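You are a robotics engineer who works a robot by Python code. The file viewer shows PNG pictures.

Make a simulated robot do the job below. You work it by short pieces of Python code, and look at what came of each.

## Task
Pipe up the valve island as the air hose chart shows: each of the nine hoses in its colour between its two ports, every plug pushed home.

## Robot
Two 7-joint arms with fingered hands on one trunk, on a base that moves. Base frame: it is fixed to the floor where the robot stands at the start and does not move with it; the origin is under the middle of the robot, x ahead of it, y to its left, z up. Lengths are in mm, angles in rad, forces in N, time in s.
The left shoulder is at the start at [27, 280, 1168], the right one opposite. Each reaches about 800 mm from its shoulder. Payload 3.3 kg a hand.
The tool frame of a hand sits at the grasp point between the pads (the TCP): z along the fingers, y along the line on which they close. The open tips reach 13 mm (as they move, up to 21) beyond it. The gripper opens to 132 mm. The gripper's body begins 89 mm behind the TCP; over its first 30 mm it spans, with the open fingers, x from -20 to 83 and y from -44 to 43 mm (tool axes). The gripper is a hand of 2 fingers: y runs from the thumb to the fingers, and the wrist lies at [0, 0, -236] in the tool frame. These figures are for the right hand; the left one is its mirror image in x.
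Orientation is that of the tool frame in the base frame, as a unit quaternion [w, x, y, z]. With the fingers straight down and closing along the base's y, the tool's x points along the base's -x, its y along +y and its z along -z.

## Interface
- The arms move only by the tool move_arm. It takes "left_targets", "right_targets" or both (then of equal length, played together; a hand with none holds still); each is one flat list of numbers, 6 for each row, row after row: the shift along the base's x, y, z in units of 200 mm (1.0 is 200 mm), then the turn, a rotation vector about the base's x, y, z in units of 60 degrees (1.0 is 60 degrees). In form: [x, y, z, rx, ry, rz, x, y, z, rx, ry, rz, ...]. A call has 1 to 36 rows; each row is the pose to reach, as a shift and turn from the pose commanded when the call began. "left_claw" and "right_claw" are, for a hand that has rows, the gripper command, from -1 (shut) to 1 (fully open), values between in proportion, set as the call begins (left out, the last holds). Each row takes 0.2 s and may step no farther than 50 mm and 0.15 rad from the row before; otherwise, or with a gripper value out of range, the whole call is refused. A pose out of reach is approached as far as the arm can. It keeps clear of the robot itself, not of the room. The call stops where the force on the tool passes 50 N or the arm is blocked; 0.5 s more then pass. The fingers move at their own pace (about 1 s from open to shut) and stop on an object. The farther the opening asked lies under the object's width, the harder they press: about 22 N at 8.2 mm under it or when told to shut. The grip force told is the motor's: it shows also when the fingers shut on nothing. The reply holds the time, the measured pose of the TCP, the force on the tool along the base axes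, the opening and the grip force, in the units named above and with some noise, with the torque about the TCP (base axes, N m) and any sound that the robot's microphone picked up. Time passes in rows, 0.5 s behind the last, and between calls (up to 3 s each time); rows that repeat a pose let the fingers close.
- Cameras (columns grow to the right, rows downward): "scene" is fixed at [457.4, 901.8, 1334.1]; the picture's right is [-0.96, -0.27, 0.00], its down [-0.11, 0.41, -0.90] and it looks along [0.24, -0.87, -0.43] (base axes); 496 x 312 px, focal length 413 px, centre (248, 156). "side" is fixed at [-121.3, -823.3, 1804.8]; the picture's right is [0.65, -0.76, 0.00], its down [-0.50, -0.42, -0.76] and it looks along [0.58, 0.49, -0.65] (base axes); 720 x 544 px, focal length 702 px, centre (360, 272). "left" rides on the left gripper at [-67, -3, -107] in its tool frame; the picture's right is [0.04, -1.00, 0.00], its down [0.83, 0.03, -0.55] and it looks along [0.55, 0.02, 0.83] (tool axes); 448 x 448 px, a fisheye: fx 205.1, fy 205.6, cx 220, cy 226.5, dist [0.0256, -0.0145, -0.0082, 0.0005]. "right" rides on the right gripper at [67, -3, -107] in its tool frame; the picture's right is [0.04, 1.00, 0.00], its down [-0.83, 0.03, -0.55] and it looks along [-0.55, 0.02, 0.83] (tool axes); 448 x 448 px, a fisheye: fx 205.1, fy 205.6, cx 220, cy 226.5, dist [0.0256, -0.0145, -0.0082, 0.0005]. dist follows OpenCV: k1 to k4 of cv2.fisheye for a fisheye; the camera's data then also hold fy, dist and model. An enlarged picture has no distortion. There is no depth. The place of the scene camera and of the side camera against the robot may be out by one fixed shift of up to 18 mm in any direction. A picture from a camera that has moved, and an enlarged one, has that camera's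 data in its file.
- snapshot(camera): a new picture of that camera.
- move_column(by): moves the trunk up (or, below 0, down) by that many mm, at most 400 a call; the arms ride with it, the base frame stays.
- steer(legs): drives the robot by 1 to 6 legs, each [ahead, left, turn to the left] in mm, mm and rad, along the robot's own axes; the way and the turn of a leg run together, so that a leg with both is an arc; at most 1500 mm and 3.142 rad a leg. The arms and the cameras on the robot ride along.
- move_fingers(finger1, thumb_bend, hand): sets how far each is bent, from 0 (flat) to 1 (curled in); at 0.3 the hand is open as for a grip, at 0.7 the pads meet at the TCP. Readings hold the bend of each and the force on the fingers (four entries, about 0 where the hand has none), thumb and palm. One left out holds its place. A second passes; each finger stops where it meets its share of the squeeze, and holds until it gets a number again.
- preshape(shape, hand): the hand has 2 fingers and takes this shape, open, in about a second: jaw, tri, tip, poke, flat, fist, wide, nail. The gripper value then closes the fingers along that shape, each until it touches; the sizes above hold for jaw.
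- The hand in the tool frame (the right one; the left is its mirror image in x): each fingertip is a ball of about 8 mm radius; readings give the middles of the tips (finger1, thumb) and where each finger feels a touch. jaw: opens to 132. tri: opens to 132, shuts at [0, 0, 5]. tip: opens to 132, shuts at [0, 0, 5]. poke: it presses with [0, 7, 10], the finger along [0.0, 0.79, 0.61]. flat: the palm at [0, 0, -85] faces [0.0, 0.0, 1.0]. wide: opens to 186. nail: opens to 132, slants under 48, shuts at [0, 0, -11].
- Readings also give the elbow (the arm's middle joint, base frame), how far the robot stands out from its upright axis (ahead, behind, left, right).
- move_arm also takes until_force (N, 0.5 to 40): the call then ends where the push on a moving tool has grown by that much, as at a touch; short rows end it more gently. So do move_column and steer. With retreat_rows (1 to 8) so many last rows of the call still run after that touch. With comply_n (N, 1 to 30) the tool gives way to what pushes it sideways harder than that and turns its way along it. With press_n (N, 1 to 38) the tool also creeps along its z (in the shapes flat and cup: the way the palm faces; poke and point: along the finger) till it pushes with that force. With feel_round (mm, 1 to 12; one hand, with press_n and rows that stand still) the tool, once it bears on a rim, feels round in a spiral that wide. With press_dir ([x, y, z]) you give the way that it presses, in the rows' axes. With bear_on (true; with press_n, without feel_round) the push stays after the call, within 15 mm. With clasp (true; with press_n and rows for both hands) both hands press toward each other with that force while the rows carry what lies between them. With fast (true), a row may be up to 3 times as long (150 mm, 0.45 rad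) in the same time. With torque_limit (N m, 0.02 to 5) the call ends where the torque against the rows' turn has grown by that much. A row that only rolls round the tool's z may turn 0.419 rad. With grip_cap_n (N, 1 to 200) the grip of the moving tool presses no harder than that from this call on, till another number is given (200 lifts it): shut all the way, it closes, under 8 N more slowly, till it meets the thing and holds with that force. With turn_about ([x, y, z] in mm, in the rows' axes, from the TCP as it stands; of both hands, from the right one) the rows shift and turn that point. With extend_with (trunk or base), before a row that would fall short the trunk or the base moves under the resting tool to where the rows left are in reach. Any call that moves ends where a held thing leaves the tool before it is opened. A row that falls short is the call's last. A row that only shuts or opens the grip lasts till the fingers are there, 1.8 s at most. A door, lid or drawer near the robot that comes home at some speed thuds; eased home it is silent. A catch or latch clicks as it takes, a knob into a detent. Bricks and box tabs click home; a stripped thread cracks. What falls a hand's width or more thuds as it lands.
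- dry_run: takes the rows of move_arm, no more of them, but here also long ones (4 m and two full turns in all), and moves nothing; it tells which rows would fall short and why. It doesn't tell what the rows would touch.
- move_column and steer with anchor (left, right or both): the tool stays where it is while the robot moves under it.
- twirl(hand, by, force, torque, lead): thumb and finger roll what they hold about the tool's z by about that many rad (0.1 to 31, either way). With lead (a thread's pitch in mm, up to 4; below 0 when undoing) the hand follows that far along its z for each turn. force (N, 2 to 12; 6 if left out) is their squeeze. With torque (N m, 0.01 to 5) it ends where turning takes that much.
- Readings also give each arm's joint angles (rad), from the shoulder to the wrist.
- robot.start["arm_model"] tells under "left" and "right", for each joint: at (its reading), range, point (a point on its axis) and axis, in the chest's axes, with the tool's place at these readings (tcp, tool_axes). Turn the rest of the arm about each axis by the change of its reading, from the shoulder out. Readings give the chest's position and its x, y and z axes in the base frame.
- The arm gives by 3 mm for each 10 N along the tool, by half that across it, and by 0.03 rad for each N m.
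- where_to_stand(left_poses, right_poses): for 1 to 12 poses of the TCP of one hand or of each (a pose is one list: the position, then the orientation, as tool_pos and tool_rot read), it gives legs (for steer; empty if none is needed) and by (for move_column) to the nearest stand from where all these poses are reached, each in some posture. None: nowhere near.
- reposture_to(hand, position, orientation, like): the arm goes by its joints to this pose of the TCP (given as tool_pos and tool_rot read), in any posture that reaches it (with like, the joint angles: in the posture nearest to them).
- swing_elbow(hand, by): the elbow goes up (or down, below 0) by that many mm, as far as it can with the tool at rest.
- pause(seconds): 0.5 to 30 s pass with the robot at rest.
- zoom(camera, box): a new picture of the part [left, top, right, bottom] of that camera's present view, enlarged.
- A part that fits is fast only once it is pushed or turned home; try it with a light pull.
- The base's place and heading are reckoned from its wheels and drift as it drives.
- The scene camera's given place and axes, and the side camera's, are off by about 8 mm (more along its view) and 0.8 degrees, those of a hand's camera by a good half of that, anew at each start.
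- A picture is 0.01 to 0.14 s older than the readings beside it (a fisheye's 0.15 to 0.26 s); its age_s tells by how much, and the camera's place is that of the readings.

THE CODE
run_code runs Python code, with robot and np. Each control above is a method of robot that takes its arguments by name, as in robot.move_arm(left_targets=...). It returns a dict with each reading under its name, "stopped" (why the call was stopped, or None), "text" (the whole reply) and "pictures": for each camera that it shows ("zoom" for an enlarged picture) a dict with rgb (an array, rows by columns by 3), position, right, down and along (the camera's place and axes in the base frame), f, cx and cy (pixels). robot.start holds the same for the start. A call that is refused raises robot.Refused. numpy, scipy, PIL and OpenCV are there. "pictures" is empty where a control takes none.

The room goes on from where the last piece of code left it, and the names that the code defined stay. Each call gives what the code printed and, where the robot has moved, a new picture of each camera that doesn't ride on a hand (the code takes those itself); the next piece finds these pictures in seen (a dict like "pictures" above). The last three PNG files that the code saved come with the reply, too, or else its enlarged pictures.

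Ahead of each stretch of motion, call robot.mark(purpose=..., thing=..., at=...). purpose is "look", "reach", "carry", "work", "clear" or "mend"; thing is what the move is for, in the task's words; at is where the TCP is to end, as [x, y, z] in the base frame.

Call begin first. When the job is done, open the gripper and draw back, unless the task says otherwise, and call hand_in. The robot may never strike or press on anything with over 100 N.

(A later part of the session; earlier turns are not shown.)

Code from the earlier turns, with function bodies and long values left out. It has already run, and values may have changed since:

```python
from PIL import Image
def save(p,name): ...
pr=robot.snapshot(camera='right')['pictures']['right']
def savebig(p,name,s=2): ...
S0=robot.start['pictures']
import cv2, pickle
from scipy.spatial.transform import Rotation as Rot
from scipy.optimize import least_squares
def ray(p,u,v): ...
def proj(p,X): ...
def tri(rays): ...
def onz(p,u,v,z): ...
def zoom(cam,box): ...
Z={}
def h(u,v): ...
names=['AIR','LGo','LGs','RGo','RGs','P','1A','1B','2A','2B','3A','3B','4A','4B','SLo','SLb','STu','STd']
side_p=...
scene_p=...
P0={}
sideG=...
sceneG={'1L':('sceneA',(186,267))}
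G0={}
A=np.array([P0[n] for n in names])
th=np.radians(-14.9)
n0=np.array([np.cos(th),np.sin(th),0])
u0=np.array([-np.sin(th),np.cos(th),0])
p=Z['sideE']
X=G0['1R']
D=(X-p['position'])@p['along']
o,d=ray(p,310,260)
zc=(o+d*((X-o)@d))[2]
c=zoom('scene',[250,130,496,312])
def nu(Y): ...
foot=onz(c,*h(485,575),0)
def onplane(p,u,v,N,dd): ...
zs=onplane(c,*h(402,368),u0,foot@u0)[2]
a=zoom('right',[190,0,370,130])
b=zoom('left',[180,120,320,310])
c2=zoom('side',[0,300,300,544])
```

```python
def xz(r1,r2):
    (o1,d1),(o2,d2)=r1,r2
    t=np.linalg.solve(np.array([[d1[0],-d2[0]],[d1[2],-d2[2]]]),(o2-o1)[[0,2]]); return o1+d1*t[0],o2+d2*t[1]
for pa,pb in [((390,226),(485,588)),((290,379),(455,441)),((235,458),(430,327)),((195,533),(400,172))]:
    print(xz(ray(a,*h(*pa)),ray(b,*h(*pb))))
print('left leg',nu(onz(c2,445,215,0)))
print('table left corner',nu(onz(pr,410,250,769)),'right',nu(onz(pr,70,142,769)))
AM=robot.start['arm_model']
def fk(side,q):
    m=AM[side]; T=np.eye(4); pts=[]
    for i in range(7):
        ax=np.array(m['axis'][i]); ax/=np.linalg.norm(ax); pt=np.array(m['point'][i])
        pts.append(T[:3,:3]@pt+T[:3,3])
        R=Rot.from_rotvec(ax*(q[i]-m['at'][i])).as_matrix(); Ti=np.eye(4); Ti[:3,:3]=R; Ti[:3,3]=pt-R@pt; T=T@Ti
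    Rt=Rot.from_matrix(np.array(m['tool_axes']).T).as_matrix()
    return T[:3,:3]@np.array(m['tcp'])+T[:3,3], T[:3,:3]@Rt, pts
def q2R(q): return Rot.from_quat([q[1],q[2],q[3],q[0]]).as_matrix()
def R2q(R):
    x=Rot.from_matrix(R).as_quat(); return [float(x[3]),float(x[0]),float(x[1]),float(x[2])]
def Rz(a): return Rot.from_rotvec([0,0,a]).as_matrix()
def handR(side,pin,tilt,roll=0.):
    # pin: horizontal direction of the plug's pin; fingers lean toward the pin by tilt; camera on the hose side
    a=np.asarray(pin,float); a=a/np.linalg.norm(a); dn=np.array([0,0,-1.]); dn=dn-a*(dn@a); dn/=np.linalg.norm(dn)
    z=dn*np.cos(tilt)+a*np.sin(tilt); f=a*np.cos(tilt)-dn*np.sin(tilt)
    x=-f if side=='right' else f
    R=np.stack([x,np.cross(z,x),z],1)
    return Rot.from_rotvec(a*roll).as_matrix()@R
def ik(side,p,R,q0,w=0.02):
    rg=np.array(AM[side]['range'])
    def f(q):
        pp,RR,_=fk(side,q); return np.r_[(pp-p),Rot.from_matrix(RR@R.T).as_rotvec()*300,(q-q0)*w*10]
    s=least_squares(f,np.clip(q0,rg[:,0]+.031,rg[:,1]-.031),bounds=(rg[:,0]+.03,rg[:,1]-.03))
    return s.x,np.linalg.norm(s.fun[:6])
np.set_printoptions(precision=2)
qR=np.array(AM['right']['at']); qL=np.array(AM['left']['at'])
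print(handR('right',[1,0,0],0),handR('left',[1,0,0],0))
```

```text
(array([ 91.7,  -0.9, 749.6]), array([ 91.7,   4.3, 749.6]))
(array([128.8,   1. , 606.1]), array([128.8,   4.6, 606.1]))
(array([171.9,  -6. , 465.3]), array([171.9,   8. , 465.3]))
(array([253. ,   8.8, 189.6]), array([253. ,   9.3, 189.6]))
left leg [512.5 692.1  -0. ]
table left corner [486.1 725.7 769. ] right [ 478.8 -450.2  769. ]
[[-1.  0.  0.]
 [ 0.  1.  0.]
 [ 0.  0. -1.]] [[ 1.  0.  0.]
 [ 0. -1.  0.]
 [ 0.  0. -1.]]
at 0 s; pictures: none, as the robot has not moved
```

```python
for k in sceneG:
    if k not in G0:
        o,d=ray(Z[sceneG[k][0]],*sceneG[k][1]); 
        # same offset between the scene ray and the triangulated point as for 2L
        o2,d2=ray(Z[sceneG['2L'][0]],*sceneG['2L'][1]); off=G0['2L']-(o2+d2*((G0['2L']-o2)@d2))
        G0[k]=o+off+d*(776-(o+off)[2])/d[2]
GB={k:nu(v) for k,v in G0.items()}; PB={k:nu(v) for k,v in P0.items()}
for i in range(1,10): print(i,GB[f'{i}L'],GB[f'{i}R'],np.linalg.norm(GB[f'{i}L']-GB[f'{i}R']))
Rch=np.array(robot.start['chest axes']).T
def reach(side,p,R,nb,ub,cz,q0=None):
    pc=Rch.T@(np.array(p)-np.array([nb+10,ub,cz])); Rc=Rch.T@R
    best=None
    for q in ([q0] if q0 is not None else [np.array([1.3,.6,-.9,1.2,-.6,.8,1.0]),np.array([0.8,.4,-.3,1.2,0,-.8,.3]),qR]):
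        qq=q.copy()
        s,e=ik(side,pc,Rc,qq)
        if best is None or e<best[1]-.05: best=(s,e)
    return best
t=np.radians(30)
for cz in (1167,1050):
  print('cz',cz)
  for rel in (-500,-400,-300,-200,-100,0,50,100):
    s,e=reach('right',[875,rel,818],handR('right',[1,0,0],t),280,0,cz); print(' ins',rel,s,round(e,1))
  for nn in (828,690,514):
    for rel in (-750,-600,-300,-100):
      s,e=reach('right',[nn,rel,778],handR('right',[0,-1,0],t),280,0,cz); print(' pick',nn,rel,s,round(e,1))
```

```text
1 [827.89 619.79 776.37] [828.34  43.6  774.88] 576.1876723514814
2 [785.26 381.17 775.44] [ 785.39 -195.24  774.48] 576.4064860941855
3 [745.24 495.79 776.  ] [744.39 -80.59 776.4 ] 576.3839923931392
4 [718.48 281.85 775.8 ] [ 715.41 -295.74  775.93] 577.5995261390132
5 [694.81 428.16 776.  ] [ 692.32 -147.45  775.81] 575.6147241423284
6 [667.03 342.63 776.  ] [ 653.14 -233.92  775.51] 576.7199088006353
7 [620.65 227.32 776.89] [ 619.31 -349.1   776.01] 576.4248400280088
8 [583.66 365.87 776.  ] [ 572.92 -209.79  776.14] 575.7557852250583
9 [522.47 251.89 776.  ] [ 514.47 -323.67  777.2 ] 575.6162363682556
cz 1167
 ins -500 [ 1.48  0.78 -1.8   0.8  -0.76  0.11  0.12] 0.0
 ins -400 [ 1.45  0.75 -1.66  1.11 -0.85 -0.19  0.31] 0.0
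 ins -300 [ 1.46  0.57 -1.67  1.21 -0.92 -0.34  0.55] 0.0
 ins -200 [ 1.49  0.32 -1.73  1.14 -0.98 -0.39  0.75] 0.0
 ins -100 [ 1.51 -0.02 -1.8   0.86 -1.   -0.34  0.86] 0.0
 ins 0 [ 1.27 -0.37 -0.93  0.31 -0.64 -0.92 -0.11] 0.0
 ins 50 [ 1.11 -0.37 -0.82  0.55 -0.39 -1.11 -0.34] 24.0
 ins 100 [ 1.09 -0.37 -0.91  0.63 -0.44 -1.09 -0.21] 55.4
 pick 828 -750 [ 1.12  0.6  -0.24  0.2  -0.   -0.97 -0.39] 78.8
 pick 828 -600 [ 1.16  0.39 -0.39  0.2  -0.   -1.17 -0.16] 22.0
 pick 828 -300 [ 1.19 -0.11 -0.6   0.2  -0.12 -1.48  0.43] 0.0
 pick 828 -100 [ 1.12 -0.37 -0.66  0.35 -0.11 -1.62  0.67] 53.6
 pick 690 -750 [ 0.85  0.78 -0.11  0.51 -0.34 -1.16 -0.14] 0.0
 pick 690 -600 [ 1.33  0.88 -1.59  1.04 -1.37 -0.55  1.75] 0.0
 pick 690 -300 [ 1.62  0.1  -2.22  1.32 -1.44 -0.    2.8 ] 0.0
 pick 690 -100 [ 0.87 -0.37 -1.07  0.7   0.66 -1.98  0.21] 13.2
 pick 514 -750 [ 0.87  1.52 -1.34  1.37 -1.   -0.46  1.42] 0.0
 pick 514 -600 [ 1.26  1.4  -1.72  1.93 -1.44 -0.67  2.2 ] 0.0
 pick 514 -300 [-0.09  0.61 -0.64  2.28  0.   -1.98  0.7 ] 75.2
 pick 514 -100 [ 1.54 -0.37 -2.19  1.19 -1.44  0.32  2.97] 98.9
cz 1050
 ins -500 [ 1.76  0.83 -1.78  0.88 -1.05  0.1   0.11] 0.0
 ins -400 [ 1.71  0.77 -1.61  1.18 -1.15 -0.15  0.38] 0.0
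 ins -300 [ 1.72  0.59 -1.62  1.29 -1.2  -0.25  0.66] 0.0
 ins -200 [ 1.75  0.33 -1.68  1.23 -1.22 -0.26  0.87] 0.0
 ins -100 [ 1.77  0.   -1.77  0.98 -1.21 -0.18  0.98] 0.0
 ins 0 [ 1.53 -0.37 -0.82  0.32 -1.03 -1.01  0.15] 0.0
 ins 50 [ 1.3  -0.37 -0.61  0.64 -0.76 -1.32 -0.13] 24.1
 ins 100 [ 1.28 -0.37 -0.72  0.7  -0.81 -1.23  0.01] 57.3
 pick 828 -750 [ 1.34  0.63 -0.32  0.2  -0.   -1.17 -0.48] 57.6
 pick 828 -600 [ 1.38  0.41 -0.43  0.2  -0.   -1.39 -0.26] 1.0
 pick 828 -300 [ 1.17 -0.   -0.36  0.74 -0.5  -1.98  0.62] 0.0
 pick 828 -100 [ 1.27 -0.37 -0.56  0.48 -0.12 -1.89  0.6 ] 38.7
 pick 690 -750 [ 1.55  0.84 -1.18  0.14 -1.14 -0.72  0.63] 0.0
 pick 690 -600 [ 1.95  0.87 -2.25  1.3  -1.44 -0.17  1.97] 0.0
 pick 690 -300 [ 1.99  0.1  -2.29  1.58 -1.44  0.28  2.86] 0.0
 pick 690 -100 [ 1.97 -0.37 -2.23  1.2  -1.44  0.52  2.94] 35.9
 pick 514 -750 [ 0.88  1.65 -0.91  1.49 -1.44 -0.46  1.42] 0.0
 pick 514 -600 [-0.36  2.05 -0.04  2.19 -1.29 -0.28  2.35] 0.0
 pick 514 -300 [ 2.08  0.39 -2.2   2.11 -1.44  0.33  2.97] 97.3
 pick 514 -100 [ 2.04 -0.37 -2.13  1.43 -1.44  0.74  2.97] 105.5
at 0 s; pictures: none, as the robot has not moved
```

```python
def rod(ax,a):
    K=np.array([[0,-ax[2],ax[1]],[ax[2],0,-ax[0]],[-ax[1],ax[0],0]]); return np.eye(3)+np.sin(a)*K+(1-np.cos(a))*K@K
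MD={s:dict(ax=[np.array(x)/np.linalg.norm(x) for x in AM[s]['axis']],pt=[np.array(x) for x in AM[s]['point']],at=np.array(AM[s]['at']),tcp=np.array(AM[s]['tcp']),Rt=Rot.from_matrix(np.array(AM[s]['tool_axes']).T).as_matrix(),rg=np.array(AM[s]['range'])) for s in AM}
def fkj(side,q):
    m=MD[side]; R=np.eye(3); t=np.zeros(3); axs=[]; pts=[]
    for i in range(7):
        axs.append(R@m['ax'][i]); pts.append(R@m['pt'][i]+t)
        Ri=rod(m['ax'][i],q[i]-m['at'][i]); t=t+R@(m['pt'][i]-Ri@m['pt'][i]); R=R@Ri
    p=R@m['tcp']+t; axs=np.array(axs); pts=np.array(pts)
    J=np.vstack([np.cross(axs,p-pts).T,300*axs.T]); return p,R@m['Rt'],J,pts
def ikf(side,p,R,q0,it=80,kn=0.15):
    rg=MD[side]['rg']; q=np.array(q0,float); mid=rg.mean(1); hw=(rg[:,1]-rg[:,0])/2
    for k in range(it):
        pp,RR,J,_=fkj(side,q); e=np.r_[p-pp,300*cv2.Rodrigues(R@RR.T)[0].ravel()]
        s=(q-mid)/hw; W=np.diag(np.clip(1-s**8,0.02,1))
        Jp=W@J.T@np.linalg.inv(J@W@J.T+25*np.eye(6)); dq=Jp@e
        if k<it-15: dq+=(np.eye(7)-Jp@J)@(-kn*s**5)
        m=np.abs(dq).max(); dq*=min(1,.25/max(m,1e-9)); q=np.clip(q+dq,rg[:,0],rg[:,1])
    pp,RR,J,pts=fkj(side,q); e=np.linalg.norm(np.r_[p-pp,300*cv2.Rodrigues(R@RR.T)[0].ravel()])
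    return q,e,np.minimum(q-rg[:,0],rg[:,1]-q).min(),pts[3]
seeds=[np.array([1.0,.4,-.6,1.0,-.3,-1.2,.3]),np.array([1.6,.6,-1.7,1.2,-1.0,-.3,1.5])]
def tryp(side,p,R,nb,ub,cz,yaw=0):
    Ry=Rz(yaw); pc=Rch.T@(Ry.T@(np.array(p)-np.array([nb,ub,cz]))-np.array([10,0,0])); Rc=Rch.T@Ry.T@R
    out=[ikf(side,pc,Rc,s) for s in seeds]
    return max(out,key=lambda o:(o[1]<1,o[2] if o[1]<1 else -o[1]))
for tl in (15,25):
 t=np.radians(tl)
 for cz in (1070,1167):
  print('tilt',tl,'cz',cz)
  print(' ins ',[ (rel,)+tuple(np.round(tryp('right',[875,rel,818],handR('right',[1,0,0],t),320,0,cz)[1:3],2).tolist()) for rel in (-450,-300,-150,-75,0,50)])
  for nn in (828,720,620,514):
    print(' pick',nn,[ (rel,)+tuple(np.round(tryp('right',[nn,rel,778],handR('right',[0,-1,0],t),320,0,cz)[1:3],2).tolist()) for rel in (-600,-500,-400,-300,-200,-100)])
```

```text
tilt 15 cz 1070
 ins  [(-450, 0.0, 0.23), (-300, 0.0, 0.26), (-150, 0.0, 0.26), (-75, 0.0, 0.15), (0, 9.27, 0.0), (50, 95.33, 0.0)]
 pick 828 [(-600, 0.0, 0.37), (-500, 0.0, 0.14), (-400, 0.0, 0.11), (-300, 0.0, 0.11), (-200, 0.0, 0.05), (-100, 0.0, 0.05)]
 pick 720 [(-600, 0.0, 0.11), (-500, 0.0, 0.11), (-400, 0.0, 0.13), (-300, 0.0, 0.13), (-200, 0.0, 0.06), (-100, 0.0, 0.05)]
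 pick 620 [(-600, 0.0, 0.0), (-500, 0.0, 0.04), (-400, 0.0, 0.1), (-300, 60.27, 0.0), (-200, 118.74, 0.0), (-100, 130.39, 0.0)]
 pick 514 [(-600, 0.0, 0.39), (-500, 141.3, 0.0), (-400, 65.46, 0.0), (-300, 234.07, 0.0), (-200, 256.02, 0.0), (-100, 280.67, 0.0)]
tilt 15 cz 1167
 ins  [(-450, 0.0, 0.33), (-300, 0.0, 0.32), (-150, 0.0, 0.3), (-75, 0.0, 0.21), (0, 16.15, 0.0), (50, 104.88, 0.0)]
 pick 828 [(-600, 10.45, 0.36), (-500, 0.0, 0.5), (-400, 0.0, 0.24), (-300, 0.0, 0.16), (-200, 0.0, 0.19), (-100, 0.0, 0.02)]
 pick 720 [(-600, 0.0, 0.24), (-500, 0.0, 0.18), (-400, 0.0, 0.17), (-300, 0.0, 0.14), (-200, 0.0, 0.1), (-100, 0.0, 0.07)]
 pick 620 [(-600, 0.0, 0.19), (-500, 0.0, 0.14), (-400, 0.0, 0.14), (-300, 33.92, 0.0), (-200, 90.01, 0.0), (-100, 97.74, 0.0)]
 pick 514 [(-600, 0.0, 0.33), (-500, 0.0, 0.07), (-400, 29.82, 0.0), (-300, 80.6, 0.0), (-200, 167.83, 0.0), (-100, 176.18, 0.0)]
tilt 25 cz 1070
 ins  [(-450, 0.0, 0.32), (-300, 0.0, 0.31), (-150, 0.0, 0.3), (-75, 0.0, 0.27), (0, 0.0, 0.06), (50, 46.64, 0.0)]
 pick 828 [(-600, 0.0, 0.48), (-500, 0.0, 0.09), (-400, 0.0, 0.07), (-300, 0.0, 0.05), (-200, 32.6, 0.0), (-100, 23.83, 0.0)]
 pick 720 [(-600, 0.0, 0.09), (-500, 0.0, 0.08), (-400, 0.0, 0.1), (-300, 0.0, 0.09), (-200, 0.0, 0.01), (-100, 31.33, 0.0)]
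 pick 620 [(-600, 0.0, 0.0), (-500, 0.0, 0.0), (-400, 15.07, 0.0), (-300, 96.11, 0.0), (-200, 131.06, 0.0), (-100, 118.72, 0.0)]
 pick 514 [(-600, 0.0, 0.26), (-500, 73.42, 0.0), (-400, 127.66, 0.0), (-300, 267.72, 0.0), (-200, 281.25, 0.0), (-100, 272.29, 0.0)]
tilt 25 cz 1167
 ins  [(-450, 0.0, 0.47), (-300, 0.0, 0.41), (-150, 0.0, 0.35), (-75, 0.0, 0.3), (0, 0.0, 0.12), (50, 52.5, 0.0)]
 pick 828 [(-600, 0.0, 0.4), (-500, 0.0, 0.44), (-400, 0.0, 0.23), (-300, 0.0, 0.16), (-200, 0.0, 0.23), (-100, 50.02, 0.0)]
 pick 720 [(-600, 0.0, 0.28), (-500, 0.0, 0.14), (-400, 0.0, 0.12), (-300, 0.0, 0.09), (-200, 0.0, 0.06), (-100, 34.76, 0.0)]
 pick 620 [(-600, 0.0, 0.18), (-500, 0.0, 0.1), (-400, 0.0, 0.0), (-300, 78.5, 0.0), (-200, 110.87, 0.0), (-100, 93.8, 0.0)]
 pick 514 [(-600, 0.0, 0.2), (-500, 0.0, 0.07), (-400, 34.98, 0.0), (-300, 136.74, 0.0), (-200, 245.57, 0.0), (-100, 228.56, 0.0)]
at 0 s; pictures: none, as the robot has not moved
```

```python
def cell(o): return ('%.2f'%o[2]) if o[1]<1 else ' -- '
for tl in (18,):
 t=np.radians(tl)
 for cz in (1167,1210,1250):
  print('tilt',tl,'cz',cz)
  for rl in (0,15):
    print(' ins roll',rl,[cell(tryp('right',[875,rel,818],handR('right',[1,0,0],t,np.radians(rl)),325,0,cz)) for rel in (-450,-300,-150,-75,-40,0,50,100)])
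  for fw in (500,460,420,380,340,300,260):
    print(' pick',fw,[cell(tryp('right',[fw,rel,778],handR('right',[0,-1,0],t),0,0,cz)) for rel in (-600,-500,-400,-300,-250,-200,-150,-100)])
```

```text
tilt 18 cz 1167
 ins roll 0 ['0.37', '0.34', '0.30', '0.24', '0.16', '0.04', ' -- ', ' -- ']
 ins roll 15 ['0.44', '0.45', '0.44', '0.42', '0.41', '0.24', '0.05', ' -- ']
 pick 500 ['0.37', '0.42', '0.20', '0.13', '0.15', '0.16', '0.19', '0.01']
 pick 460 ['0.54', '0.21', '0.16', '0.14', '0.12', '0.10', '0.05', '0.11']
 pick 420 ['0.31', '0.17', '0.16', '0.14', '0.12', '0.10', '0.09', ' -- ']
 pick 380 ['0.22', '0.17', '0.15', '0.11', '0.07', '0.00', '0.00', '0.01']
 pick 340 ['0.19', '0.15', '0.14', '0.00', ' -- ', ' -- ', ' -- ', ' -- ']
 pick 300 ['0.18', '0.13', '0.12', ' -- ', ' -- ', ' -- ', ' -- ', ' -- ']
 pick 260 ['0.17', '0.11', '0.02', ' -- ', ' -- ', ' -- ', ' -- ', ' -- ']
tilt 18 cz 1210
 ins roll 0 ['0.44', '0.42', '0.39', '0.26', '0.16', '0.01', ' -- ', ' -- ']
 ins roll 15 ['0.45', '0.51', '0.49', '0.47', '0.37', '0.21', '0.01', ' -- ']
 pick 500 [' -- ', '0.59', '0.38', '0.29', '0.29', '0.30', '0.16', ' -- ']
 pick 460 ['0.56', '0.38', '0.22', '0.15', '0.15', '0.16', '0.19', '0.11']
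 pick 420 ['0.52', '0.26', '0.17', '0.14', '0.12', '0.11', '0.09', '0.12']
 pick 380 ['0.38', '0.20', '0.17', '0.13', '0.10', '0.07', '0.06', '0.06']
 pick 340 ['0.31', '0.20', '0.16', '0.07', ' -- ', ' -- ', ' -- ', ' -- ']
 pick 300 ['0.28', '0.18', '0.14', ' -- ', ' -- ', ' -- ', ' -- ', ' -- ']
 pick 260 ['0.31', '0.17', '0.11', ' -- ', ' -- ', ' -- ', ' -- ', ' -- ']
tilt 18 cz 1250
 ins roll 0 ['0.52', '0.45', '0.44', '0.25', '0.13', ' -- ', ' -- ', ' -- ']
 ins roll 15 ['0.41', '0.57', '0.55', '0.45', '0.31', '0.16', ' -- ', ' -- ']
 pick 500 [' -- ', '0.45', '0.57', '0.48', '0.39', '0.26', ' -- ', ' -- ']
 pick 460 ['0.41', '0.58', '0.38', '0.30', '0.29', '0.31', '0.23', '0.05']
 pick 420 ['0.71', '0.42', '0.28', '0.20', '0.19', '0.19', '0.21', '0.16']
 pick 380 ['0.57', '0.34', '0.22', '0.14', '0.12', '0.11', '0.12', '0.16']
 pick 340 ['0.48', '0.30', '0.19', '0.11', '0.07', '0.05', '0.05', '0.07']
 pick 300 ['0.42', '0.28', '0.17', '0.07', '0.03', '0.00', ' -- ', '0.01']
 pick 260 ['0.43', '0.29', '0.18', '0.06', '0.00', ' -- ', ' -- ', ' -- ']
at 0 s; pictures: none, as the robot has not moved
```

```python
def draw(p,pts,name,s=1,col=(255,0,0)):
    im=np.ascontiguousarray(np.asarray(p['rgb']).astype(np.uint8))
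    if s!=1: im=cv2.resize(im,None,fx=s,fy=s,interpolation=cv2.INTER_CUBIC)
    for X in pts:
        if (np.asarray(X)-p['position'])@p['along']<=0: continue
        u,v=(proj(p,X)+.5)*s-.5
        if abs(u)<5000 and abs(v)<5000: cv2.drawMarker(im,(int(round(u)),int(round(v))),col,cv2.MARKER_CROSS,9,1)
    Image.fromarray(im).save(name)
Z['r0']=zoom('right',[130,200,330,400]); Z['l0']=zoom('left',[140,0,290,100])
print({k:v for k,v in Z['r0'].items() if k!='rgb'},Z['r0']['rgb'].shape)
draw(Z['r0'],list(P0.values())+list(G0.values()),'a.png',2); draw(Z['l0'],list(G0.values()),'b.png',2)
```

```text
{'position': array([ 292.5, -199.7, 1195.1]), 'right': array([-0.04,  1.  ,  0.  ]), 'down': array([0.83, 0.03, 0.55]), 'along': array([ 0.55,  0.02, -0.83]), 'f': 305.2, 'cx': 195.0, 'cy': 46.7, 'age_s': 0.237} (448, 448, 3)
at 0 s; pictures: a.png, b.png
```

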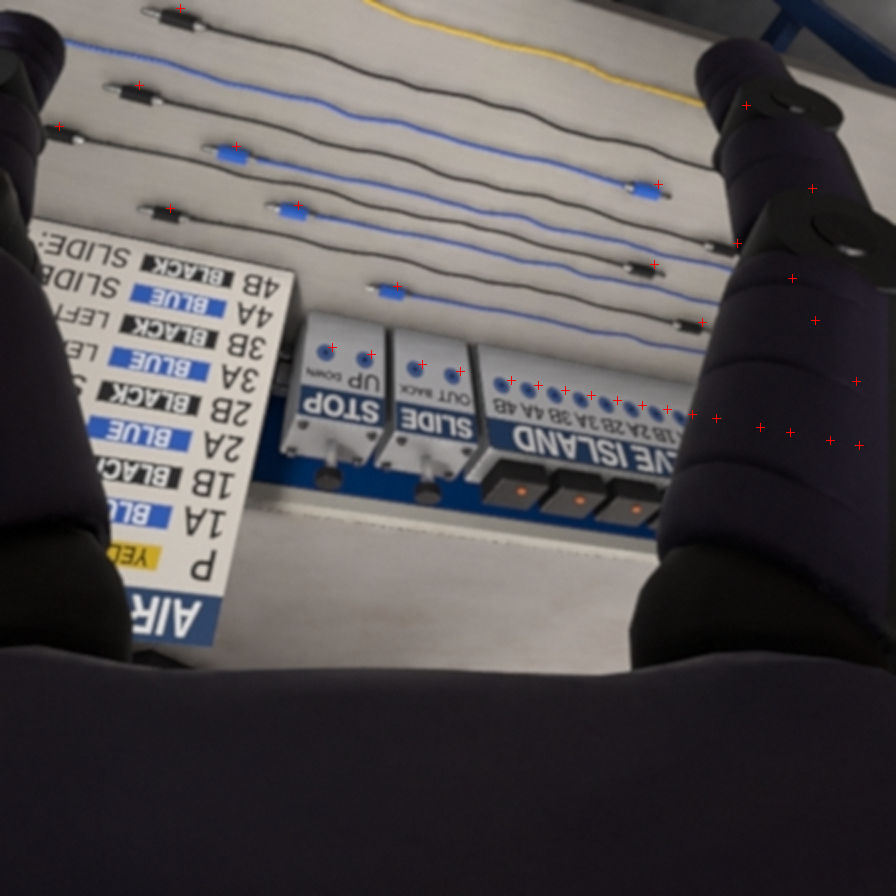

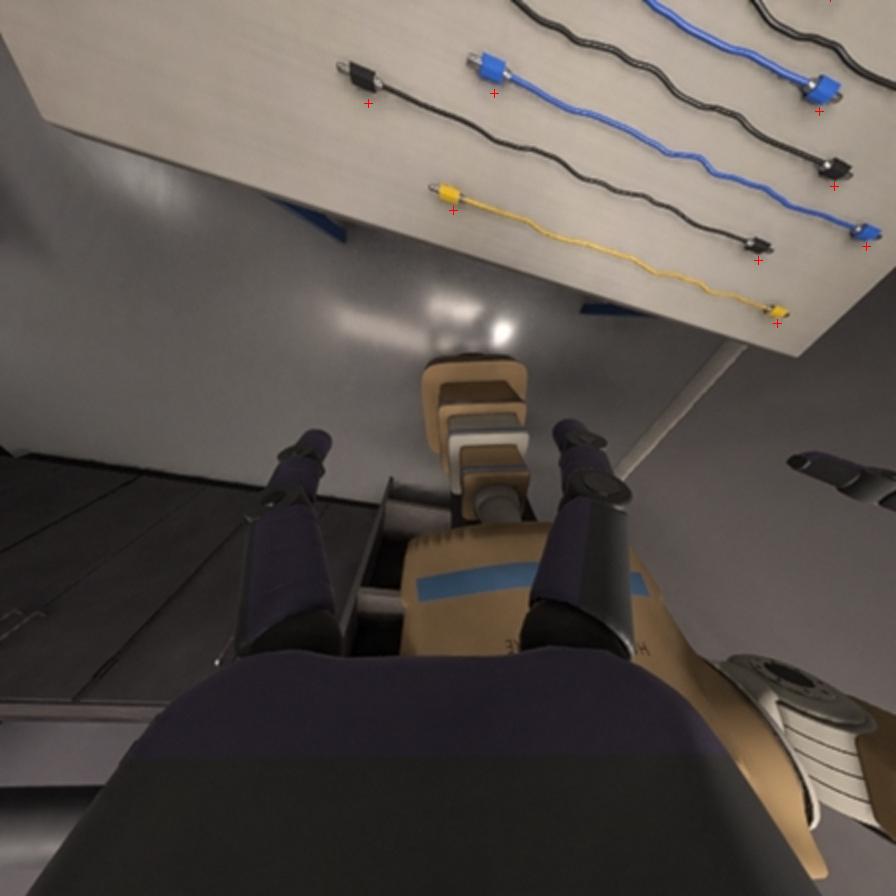

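```python
obs=[(Z['r0'],h(*px),P0[n]) for n,px in [('STd',(325,352)),('STu',(365,359)),('SLb',(415,369)),('SLo',(452,376)),('4B',(502,385)),('4A',(528,390)),('3B',(555,395)),('3A',(581,400)),('2B',(607,405))]]
obs+=[(Z['r0'],h(*px),G0[n]) for n,px in [('8R',(178,19)),('6R',(136,94)),('5R',(232,154)),('3R',(293,211)),('2R',(166,214)),('1R',(391,292)),('7L',(647,190)),('4L',(643,270)),('2L',(690,326))]]
obs+=[(Z['l0'],h(*px),G0[n]) for n,px in [('7L',(491,68)),('9R',(779,312)),('8R',(758,245)),('7R',(865,232)),('6R',(836,168)),('5R',(823,90))]]
c0=np.array([800,0,776.])
def res(x): return np.concatenate([proj(p,Rz(x[3])@(X-c0)+c0+x[:3])-np.array(px) for p,px,X in obs])
s=least_squares(res,np.zeros(4)); print(s.x[:3],np.degrees(s.x[3]),np.abs(s.fun).max(),nu(s.x[:3]))
x=s.x
for nm,px in [('edge',(45,122)),('edge',(400,237)),('edge',(795,357))]:
    print(nu(onz(Z['l0'],*h(*px),770+x[2])))
```

```text
[17.68 -5.34 -6.56] -0.5285927612641247 3.190340293070477 [18.46 -0.61 -6.56]
[489.46 755.12 763.44]
[482.29 322.44 763.44]
[ 480.78 -435.69  763.44]
at 0 s; pictures: none, as the robot has not moved
```

```python
th1=np.radians(-15.4)
tgt=338*n0+275*u0
x0,y0,h0=robot.start['robot x, y, heading']
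D=tgt[:2]-np.array([x0,y0]); v=Rz(-th1/2)[:2,:2]@D/np.sinc(th1/2/np.pi)
print(tgt,v)
Lpick=nu(G0['1L'])
robot.mark(purpose='reach',thing='blue hose for 2A',at=[float(x) for x in G0['1R']+x[:3]])
r=robot.move_column(by=40); print(r['stopped'],r['chest position'])
r=robot.steer(legs=[[float(v[0]),float(v[1]),float(th1)]]); print(r['text'])
```

```text
[397.35 178.84   0.  ] [371.85 229.47]
None [9.1, -0.7, 1209.0]
time: 4.8
left_tool_pos: [815.2, 187.9, 1129.3]
left_tool_rot: [-0.002, 0.136, 0.991, 0.0]
left_contact_force: [0.4, -0.5, 0.7]
left_torque: [-0.01, -0.02, 0.01]
left_grip_width: 131.8
left_gripper_force: 0.0
left_shape: jaw
left_bend: [0.3, 0.3]
left_finger forces: [0.0, 0.1, 0.0, 0.0, 0.0, 0.0]
left_fingertips: [[-0.2, 74.5, 5.2], [0.5, -74.7, 4.5]]
left_joint angles: [2.482, 0.059, -2.098, 1.471, -1.236, 0.925, -1.815]
left_elbow: [686.4, 378.2, 1425.8]
right_tool_pos: [697.2, -109.3, 1127.5]
right_tool_rot: [-0.002, 0.137, 0.991, 0.0]
right_contact_force: [0.9, 0.2, -0.3]
right_torque: [0.03, 0.04, 0.0]
right_grip_width: 132.1
right_gripper_force: 0.1
right_shape: jaw
right_bend: [0.3, 0.3]
right_finger forces: [0.0, 0.0, 0.1, 0.1, 0.1, 0.1]
right_fingertips: [[0.0, 73.9, 4.8], [-0.2, -74.4, 5.1]]
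right_joint angles: [2.436, 0.37, -1.897, 1.742, -1.464, 0.764, 1.281]
right_elbow: [517.1, -230.3, 1414.6]
trunk travel left (down, up): [-490.0, 270.0]
robot x, y, heading: [408.0, 179.9, -0.271]
stands out: [483.0, 289.0, 345.0, 425.0]
chest position: [413.6, 173.8, 1207.7]
chest axes: [[0.9624, -0.2705, -0.0258], [0.2706, 0.9627, 0.0004], [0.0247, -0.0073, 0.9997]]
at 5 s; pictures: scene, side
```

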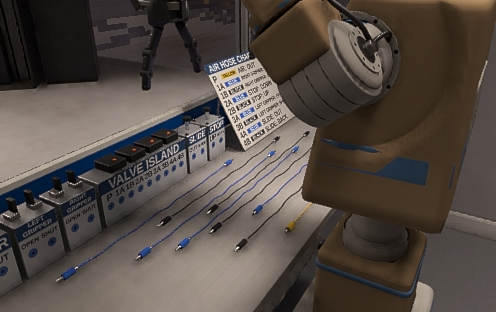

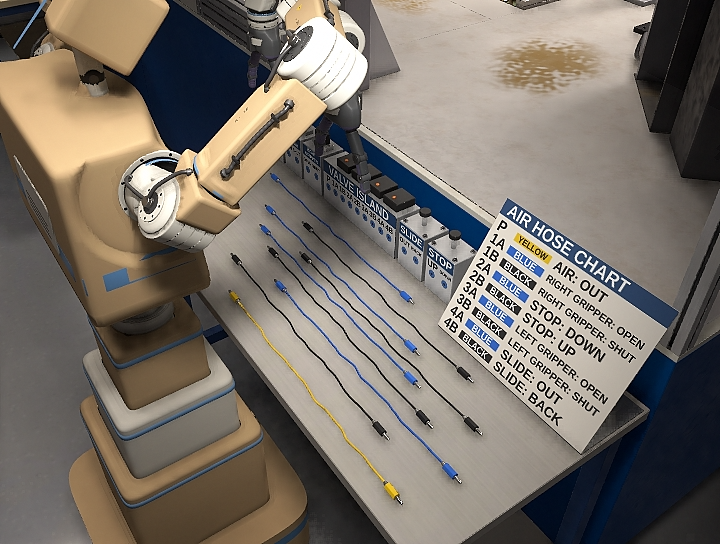

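```python
ST=r
LOG=[]
def shot(cam,box=None):
    rr=robot.snapshot(camera=cam) if box is None else robot.zoom(camera=cam,box=[float(b) for b in box])
    p=dict(rr['pictures'][cam if box is None else 'zoom']); p['cam']=cam
    for s in ('left','right'):
        if s+'_tool_pos' in rr: p[s+'_pos']=np.array(rr[s+'_tool_pos']); p[s+'_rot']=np.array(rr[s+'_tool_rot'])
    p['keys']=list(rr.keys())
    return p
pr1=shot('right'); pl1=shot('left'); print(pr1['keys'])
Rg=Rz(x[3]); W=lambda X: Rg@(X-c0)+c0+x[:3]
P1={k:W(v) for k,v in P0.items()}; G1={k:W(v) for k,v in G0.items()}
draw(pr1,list(P1.values())+list(G1.values()),'a.png',2); draw(pl1,list(P1.values())+list(G1.values()),'b.png',2)
```

```text
['stopped', 'text', 'taken', 'pictures']
at 5 s; pictures: a.png, b.png
```

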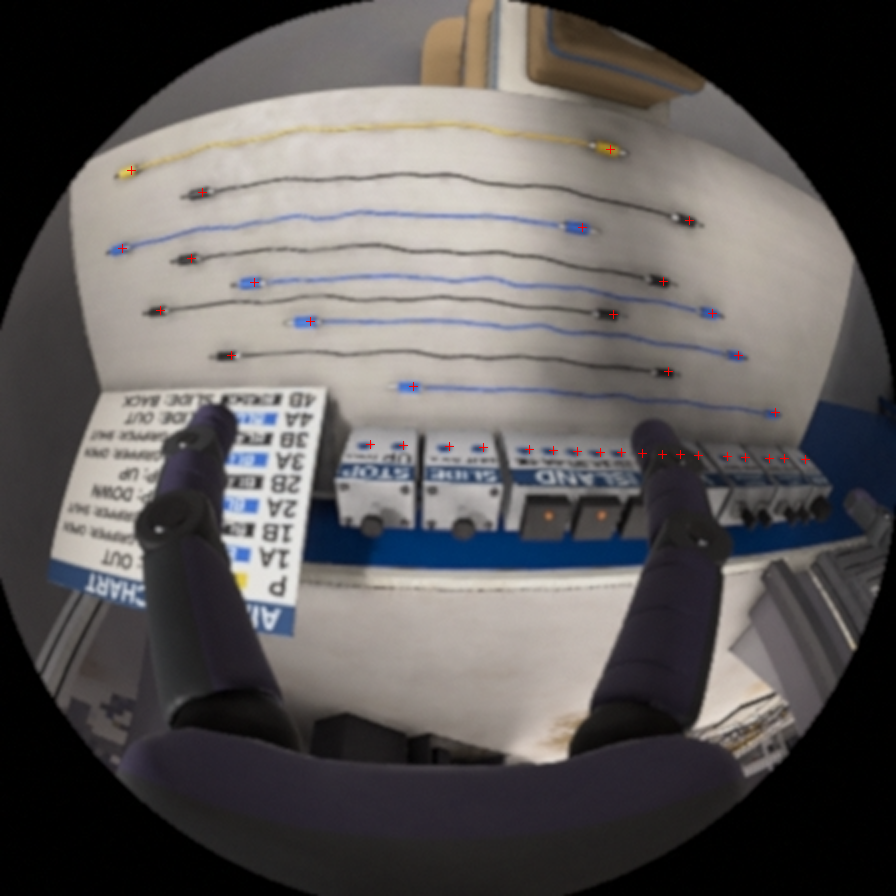

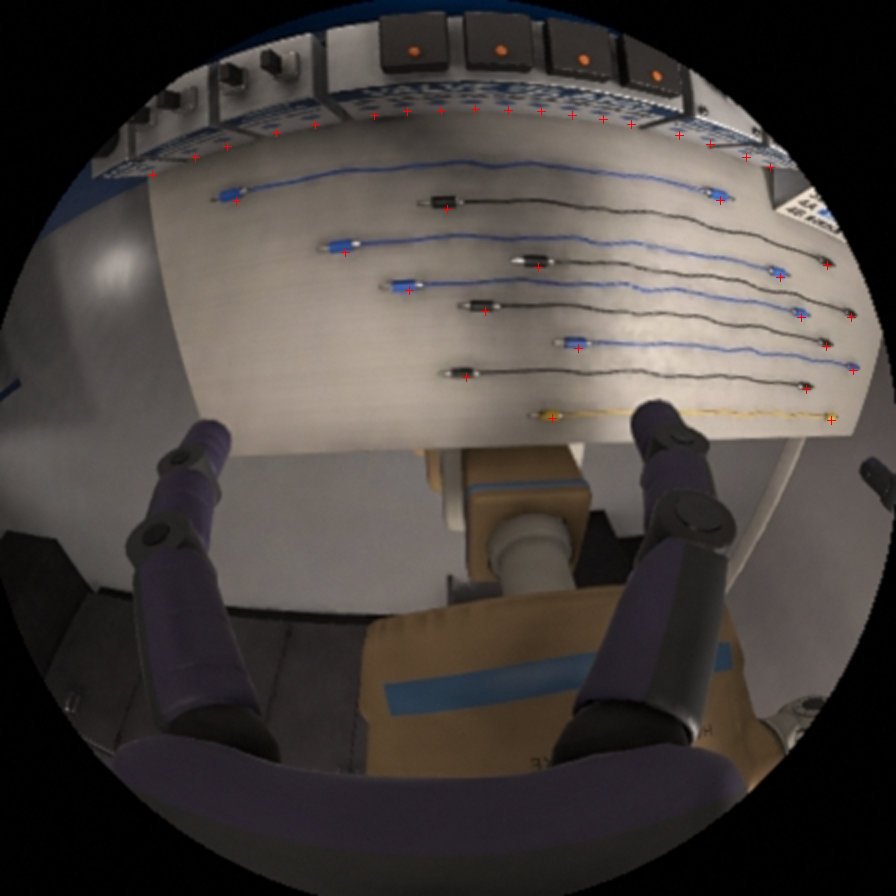

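```python
from scipy.spatial.transform import Slerp
from scipy.interpolate import PchipInterpolator
hd=np.radians(-15.45); N=np.array([np.cos(hd),np.sin(hd),0]); U=np.array([-np.sin(hd),np.cos(hd),0]); Zv=np.array([0,0,1.])
TILT=np.radians(18)
def pose(side): return np.array(ST[side+'_tool_pos'],float), q2R(np.array(ST[side+'_tool_rot'],float)/np.linalg.norm(ST[side+'_tool_rot']))
def rows_from(side,poses):
    p0,R0=pose(side); out=[]
    for p,R in poses: out+=list((np.asarray(p)-p0)/200)+list(Rot.from_matrix(R@R0.T).as_rotvec()/(np.pi/3))
    return [float(v) for v in out]
def ease(n,a=0.25):
    t=np.linspace(0,1,401); v=np.minimum(1,np.minimum(t,1-t)/a+0.15); s=np.r_[0,np.cumsum((v[1:]+v[:-1])/2)]; s/=s[-1]
    return np.interp(np.arange(1,n+1)/n,t,s)
def claw(w): return float(np.clip(w/66.-1,-1,1))
def brief(r,sides=('left','right')):
    print('t',r['time'],'stopped',r['stopped'])
    for s in sides:
        p=np.array(r[s+'_tool_pos']); print(s,'nuz',np.array([p@N,p@U,p[2]]),'F',np.array([np.dot(r[s+'_contact_force'],v) for v in (N,U,Zv)]),'T',r[s+'_torque'],'w',r[s+'_grip_width'],'g',r[s+'_gripper_force'],'tips',r[s+'_fingertips'],'q',r[s+'_joint angles'])
    for l in r['text'].split('\n'):
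        if not any(l.startswith(k) for k in ('left_','right_','time','trunk','robot x','stands','chest')): print('  >',l)
def run(L=None,R=None,dry=False,**kw):
    global ST
    a={}
    if L is not None: a['left_targets']=rows_from('left',L)
    if R is not None: a['right_targets']=rows_from('right',R)
    if dry: return robot.dry_run(**a)
    r=robot.move_arm(**a,**kw); ST=r; LOG.append({k:v for k,v in r.items() if k!='pictures'}); return r
def stepmax(side,P):
    P=[pose(side)]+list(P)
    return max(np.linalg.norm(P[i+1][0]-P[i][0]) for i in range(len(P)-1)),max(np.linalg.norm(Rot.from_matrix(P[i+1][1]@P[i][1].T).as_rotvec()) for i in range(len(P)-1))
RLp=handR('left',U,TILT); RRp=handR('right',-U,TILT)
preL=G1['1L']-RLp[:,2]*7+[0,0,95]-N*5; preR=G1['1R']-RRp[:,2]*7+[0,0,95]-N*5
n=36; s=ease(n,0.08)
pL,RL=pose('left'); pR,RR=pose('right')
def spin(side,R0,R1,tot,s):
    # yaw by about tot while the lean grows
    Ra=Rz(tot)@R0; d=Rot.from_matrix(Ra.T@R1).as_rotvec()
    return [Rz(tot*k)@R0@Rot.from_rotvec(d*k).as_matrix() for k in s]
def lin(p0,p1,s,zp=1.): return [np.r_[(p0+(p1-p0)*k)[:2],p0[2]+(p1[2]-p0[2])*k**zp] for k in s]
s2=ease(n,0.3)
PL=list(zip(lin(pL,preL,s2,2),spin('left',RL,RLp,1.5*np.pi,s))); PR=list(zip(lin(pR,preR,s2,1.5),spin('right',RR,RRp,-.5*np.pi,s2)))
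print(stepmax('left',PL),stepmax('right',PR))
d=run(PL,PR,dry=True); print(d['text'],d.keys())
```

```text
(np.float64(17.083646895999948), np.float64(0.13932020643608115)) (np.float64(13.230340128109614), np.float64(0.05666005603863041))
left hand would fall short: row 24, 25, 26, 27, 28, 29, 30, 31, 32, 33, 34, 35, 36 (row 24: joint 3, 7 at its end (1 is at the shoulder); short by 6.0 mm and 2.042 rad; another posture of the arm reaches the last pose; with extend_with the robot looks for a place from which the rows are in reach)
left fingertips at the last pose, as now bent (base frame): [[1044.0, 361.0, 868.0], [901.0, 401.0, 868.0]]
right fingertips at the last pose, as now bent (base frame): [[894.0, -194.0, 867.0], [751.0, -154.0, 867.0]] dict_keys(['stopped', 'text', 'left hand would fall short', 'left fingertips at the last pose, as now bent (base frame)', 'right fingertips at the last pose, as now bent (base frame)', 'pictures'])
at 5 s; pictures: scene, side
```

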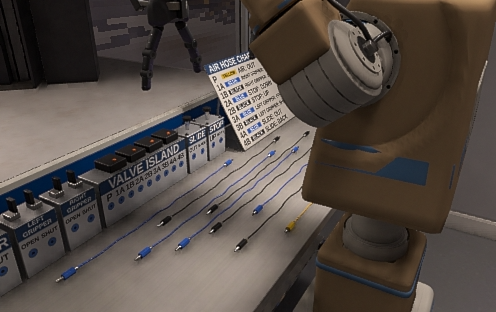

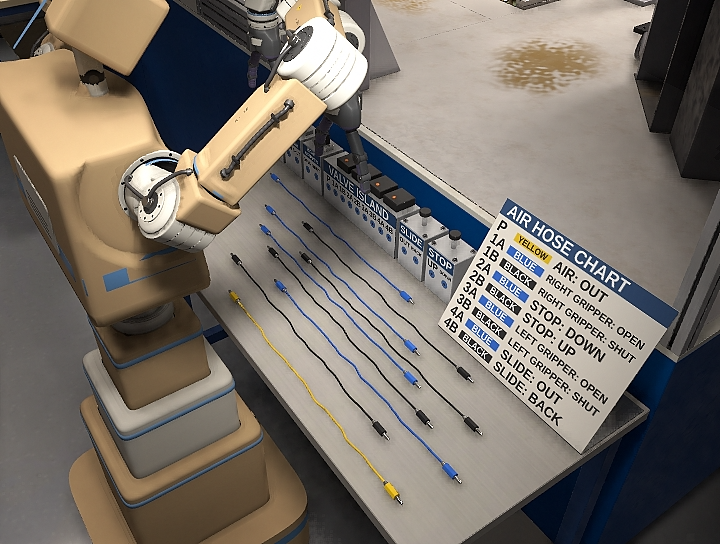

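```python
def rows_from(side,poses):
    p0,R0=pose(side); out=[]; prev=np.zeros(3)
    for p,R in poses:
        v=Rot.from_matrix(R@R0.T).as_rotvec(); a=np.linalg.norm(v)
        if a>1e-6:
            v2=v*(a-2*np.pi)/a
            if np.linalg.norm(v2-prev)<np.linalg.norm(v-prev): v=v2
        prev=v; out+=list((np.asarray(p)-p0)/200)+list(v/(np.pi/3))
    return [float(v) for v in out]
d=run(PL,PR,dry=True); print(d['text'])
def chest():
    return np.array(ST['chest position']),Rot.from_matrix(np.array(ST['chest axes']).T).as_matrix()
def simik(side,P,q=None):
    c,Rc=chest(); q=np.array(ST[side+'_joint angles']) if q is None else q; out=[]
    for p,R in P:
        q,e,m,el=ikf(side,Rc.T@(p-c),Rc.T@R,q,it=25); out.append((q,e,m,c+Rc@el))
    return out
for sd,P in (('left',PL),('right',PR)):
    o=simik(sd,P)
    for k in (8,17,26,35): print(sd,o[k])
```

```text
every row is in reach
left fingertips at the last pose, as now bent (base frame): [[1044.0, 361.0, 868.0], [901.0, 401.0, 868.0]]
right fingertips at the last pose, as now bent (base frame): [[894.0, -194.0, 867.0], [751.0, -154.0, 867.0]]
left (array([ 2.43,  0.17, -2.18,  1.43, -1.22,  0.93, -0.86]), np.float64(1.214175959108492e-13), np.float64(0.24112941732651194), array([ 710.45,  409.02, 1413.88]))
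left (array([ 2.28,  0.5 , -2.07,  1.63, -1.22,  0.54,  0.34]), np.float64(8.526512829121202e-14), np.float64(0.24141710352976897), array([ 743.65,  494.42, 1367.97]))
left (array([ 2.01,  0.55, -2.09,  1.63, -1.25,  0.09,  1.52]), np.float64(2.1457920056692358e-13), np.float64(0.2189864201354934), array([ 776.  ,  499.  , 1300.51]))
left (array([ 1.71,  0.22, -2.21,  0.93, -1.35,  0.21,  2.27]), np.float64(1.797546735911271e-13), np.float64(0.12036535561681982), array([ 794.54,  402.66, 1223.93]))
right (array([ 2.48,  0.33, -2.1 ,  1.75, -1.24,  0.73,  1.61]), np.float64(1.4210854715202004e-14), np.float64(0.22661859310995247), array([ 516.12, -218.99, 1419.84]))
right (array([ 2.27,  0.26, -2.12,  1.67, -1.25,  0.48,  2.09]), np.float64(6.355287432313019e-14), np.float64(0.22030997699337185), array([ 563.79, -212.09, 1377.23]))
right (array([ 1.94,  0.07, -2.19,  1.28, -1.31,  0.34,  2.42]), np.float64(9.845568954283847e-14), np.float64(0.1574622881205241), array([ 623.65, -172.31, 1292.61]))
right (array([ 1.64, -0.19, -2.36,  0.6 , -1.37,  0.46,  2.35]), np.float64(8.038873388460929e-14), np.float64(0.09398808266526837), array([ 645.59, -103.86, 1202.51]))
at 5 s; pictures: scene, side
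```

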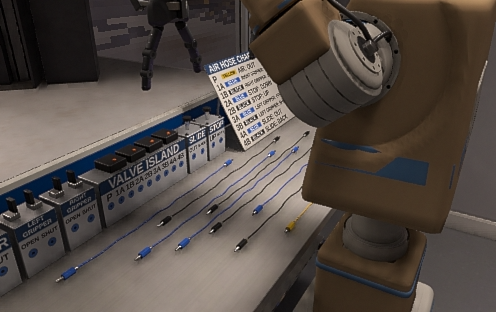

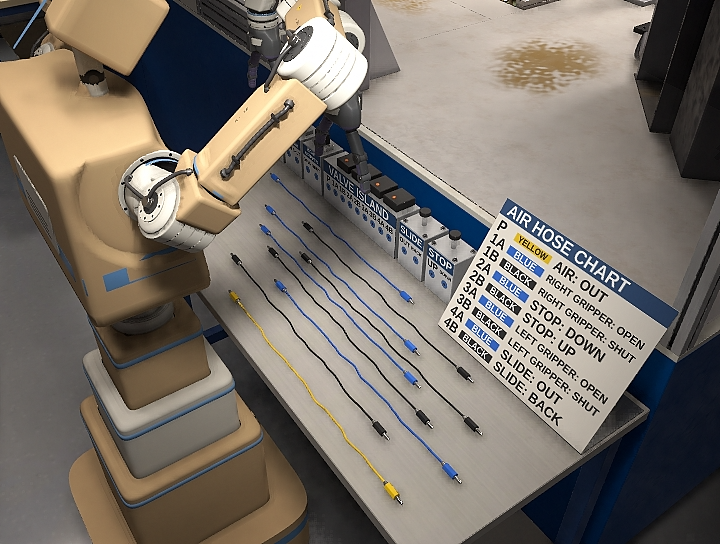

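```python
NOM={'left':None,'right':None}
FULL={'scene':S0['scene'],'side':S0['side']}
def refresh(cams=('left','right')):
    for c in cams: FULL[c]=shot(c)
def zoom_at(cam,X,half,minpx=37):
    p=FULL[cam]; X=np.asarray(X,float); H,Wd=p['rgb'].shape[:2]
    uv=proj(p,X); D=np.linalg.norm(X-p['position']); hp=max(half/D*p['f'],minpx if cam in('left','right') else 25)
    hw=hp*Wd/H
    if not(0<=uv[0]<Wd and 0<=uv[1]<H): return None
    box=[max(0,uv[0]-hw),max(0,uv[1]-hp),min(Wd,uv[0]+hw),min(H,uv[1]+hp)]
    return shot(cam,box)
HEX=np.array([[np.cos(a),np.sin(a)] for a in np.arange(6)*np.pi/3])
CIR=np.array([[np.cos(a),np.sin(a)] for a in np.arange(24)*np.pi/12])
def frame(a,roll=0):
    a=a/np.linalg.norm(a); s=np.cross(Zv,a); s/=np.linalg.norm(s); t=np.cross(a,s)
    return a,s*np.cos(roll)+t*np.sin(roll),-s*np.sin(roll)+t*np.cos(roll)
def ring(c,s,t,r,P=CIR): return c+r*(P[:,:1]*s+P[:,1:]*t)
def plug_parts(c,a,roll=0):
    a,s,t=frame(a,roll)
    return dict(body=np.vstack([ring(c+a*13,s,t,7,HEX),ring(c-a*13,s,t,7,HEX)]),pin=np.vstack([ring(c+a*13,s,t,3),ring(c+a*27.5,s,t,3),ring(c+a*29,s,t,1.8)]),cone=np.vstack([ring(c-a*13,s,t,4.5),ring(c-a*21,s,t,2.8)]))
def hullmask(p,pts,ss=1):
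    H,Wd=p['rgb'].shape[:2]; m=np.zeros((H,Wd),np.uint8); uv=proj(p,pts)
    cv2.fillConvexPoly(m,cv2.convexHull(np.round(uv*16).astype(np.int32)),255,cv2.LINE_AA,4); return m.astype(np.float32)/255
COL={1:'b',2:'k',3:'b',4:'k',5:'b',6:'k',7:'b',8:'k',9:'y'}
def colmap(p,col):
    im=p['rgb'].astype(np.float32); R_,G_,B_=im[...,0],im[...,1],im[...,2]
    if col=='b': return np.clip(((B_-R_)/(B_+R_+20)-0.05)/0.35,0,1)
    if col=='y': return np.clip(((R_-B_)/(B_+R_+20)-0.15)/0.4,0,1)
    g=im.mean(2); bg=np.percentile(g,70); return np.clip((0.75*bg-g)/(0.4*bg),0,1)*(np.abs(B_-R_)<25)
def bestshift(m,cm,rad):
    ys,xs=np.nonzero(m>0)
    if len(xs)<10: return None
    x0,x1,y0,y1=xs.min(),xs.max()+1,ys.min(),ys.max()+1; T=m[y0:y1,x0:x1]
    rad=int(rad); Pd=np.pad(cm-0.5,rad); sub=Pd[y0:y1+2*rad,x0:x1+2*rad].astype(np.float32)
    r=cv2.matchTemplate(sub,T.astype(np.float32),cv2.TM_CCORR)/T.sum()
    j,i=np.unravel_index(r.argmax(),r.shape); top=r.max()
    w=np.clip(r-(top-0.02),0,None); lab=cv2.connectedComponents((w>0).astype(np.uint8))[1]; w=w*(lab==lab[j,i]); yy,xx=np.mgrid[:r.shape[0],:r.shape[1]]
    return np.array([(w*xx).sum()/w.sum()-rad,(w*yy).sum()/w.sum()-rad]),top+0.5
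def det_plug(p,c,a,col,mm=12):
    pp=plug_parts(c,a); m=hullmask(p,pp['body']); v=(p['position']-c)@a
    if v>13: m=m*(1-hullmask(p,pp['pin']))
    if v<-13: m=m*(1-hullmask(p,pp['cone']))
    sc=np.linalg.norm(proj(p,c+np.array(p['right']))-proj(p,c))
    o=bestshift(m,colmap(p,col),mm*sc)
    return None if o is None else (proj(p,c)+o[0],o[1])
def det_port(p,c,mm=10):
    m=hullmask(p,ring(c,U,Zv,7.8))*(1-hullmask(p,ring(c,U,Zv,3.8)))
    sc=np.linalg.norm(proj(p,c+np.array(p['right']))-proj(p,c))
    o=bestshift(m,colmap(p,'b'),mm*sc)
    return None if o is None else (proj(p,c)+o[0],o[1])
def sheet(items,name,n=5,sz=224):
    tiles=[]
    for p,uv,lab in items:
        im=np.ascontiguousarray(p['rgb'].astype(np.uint8)); H,Wd=im.shape[:2]; k=sz/max(H,Wd); t=np.zeros((sz,sz,3),np.uint8); r_=cv2.resize(im,None,fx=k,fy=k,interpolation=cv2.INTER_AREA); t[:r_.shape[0],:r_.shape[1]]=r_[:sz,:sz]
        if uv is not None:
            for q in np.atleast_2d(uv): cv2.drawMarker(t,tuple(int(round(x)) for x in (q+.5)*k-.5),(255,0,0),cv2.MARKER_CROSS,7,1)
        cv2.putText(t,lab,(2,12),cv2.FONT_HERSHEY_SIMPLEX,.42,(0,255,0),1); tiles.append(t)
    while len(tiles)%n: tiles.append(np.zeros((sz,sz,3),np.uint8))
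    Image.fromarray(np.vstack([np.hstack(tiles[i:i+n]) for i in range(0,len(tiles),n)])).save(name)
def pdir(k): return U if k[-1]=='L' else -U
refresh()
items=[]; V1=[]
for cam,ks in (('left',['1L','2L','3L','4L','5L','6L','7L','8L','9L','1R','3R','5R','7R','9R']),('right',['1L','2L','3L','4L','5L','7L','9L','1R','2R','3R','4R','5R','6R','7R','8R','9R'])):
    for k in ks:
        p=zoom_at(cam,G1[k],30)
        o=det_plug(p,G1[k],pdir(k),COL[int(k[0])])
        V1.append((cam,k,p,o)); items.append((p,None if o is None else o[0],f'{cam} {k} {0 if o is None else o[1]:.2f}'))
sheet(items,'a.png',6,200)
```

```text
at 5 s; pictures: a.png
```

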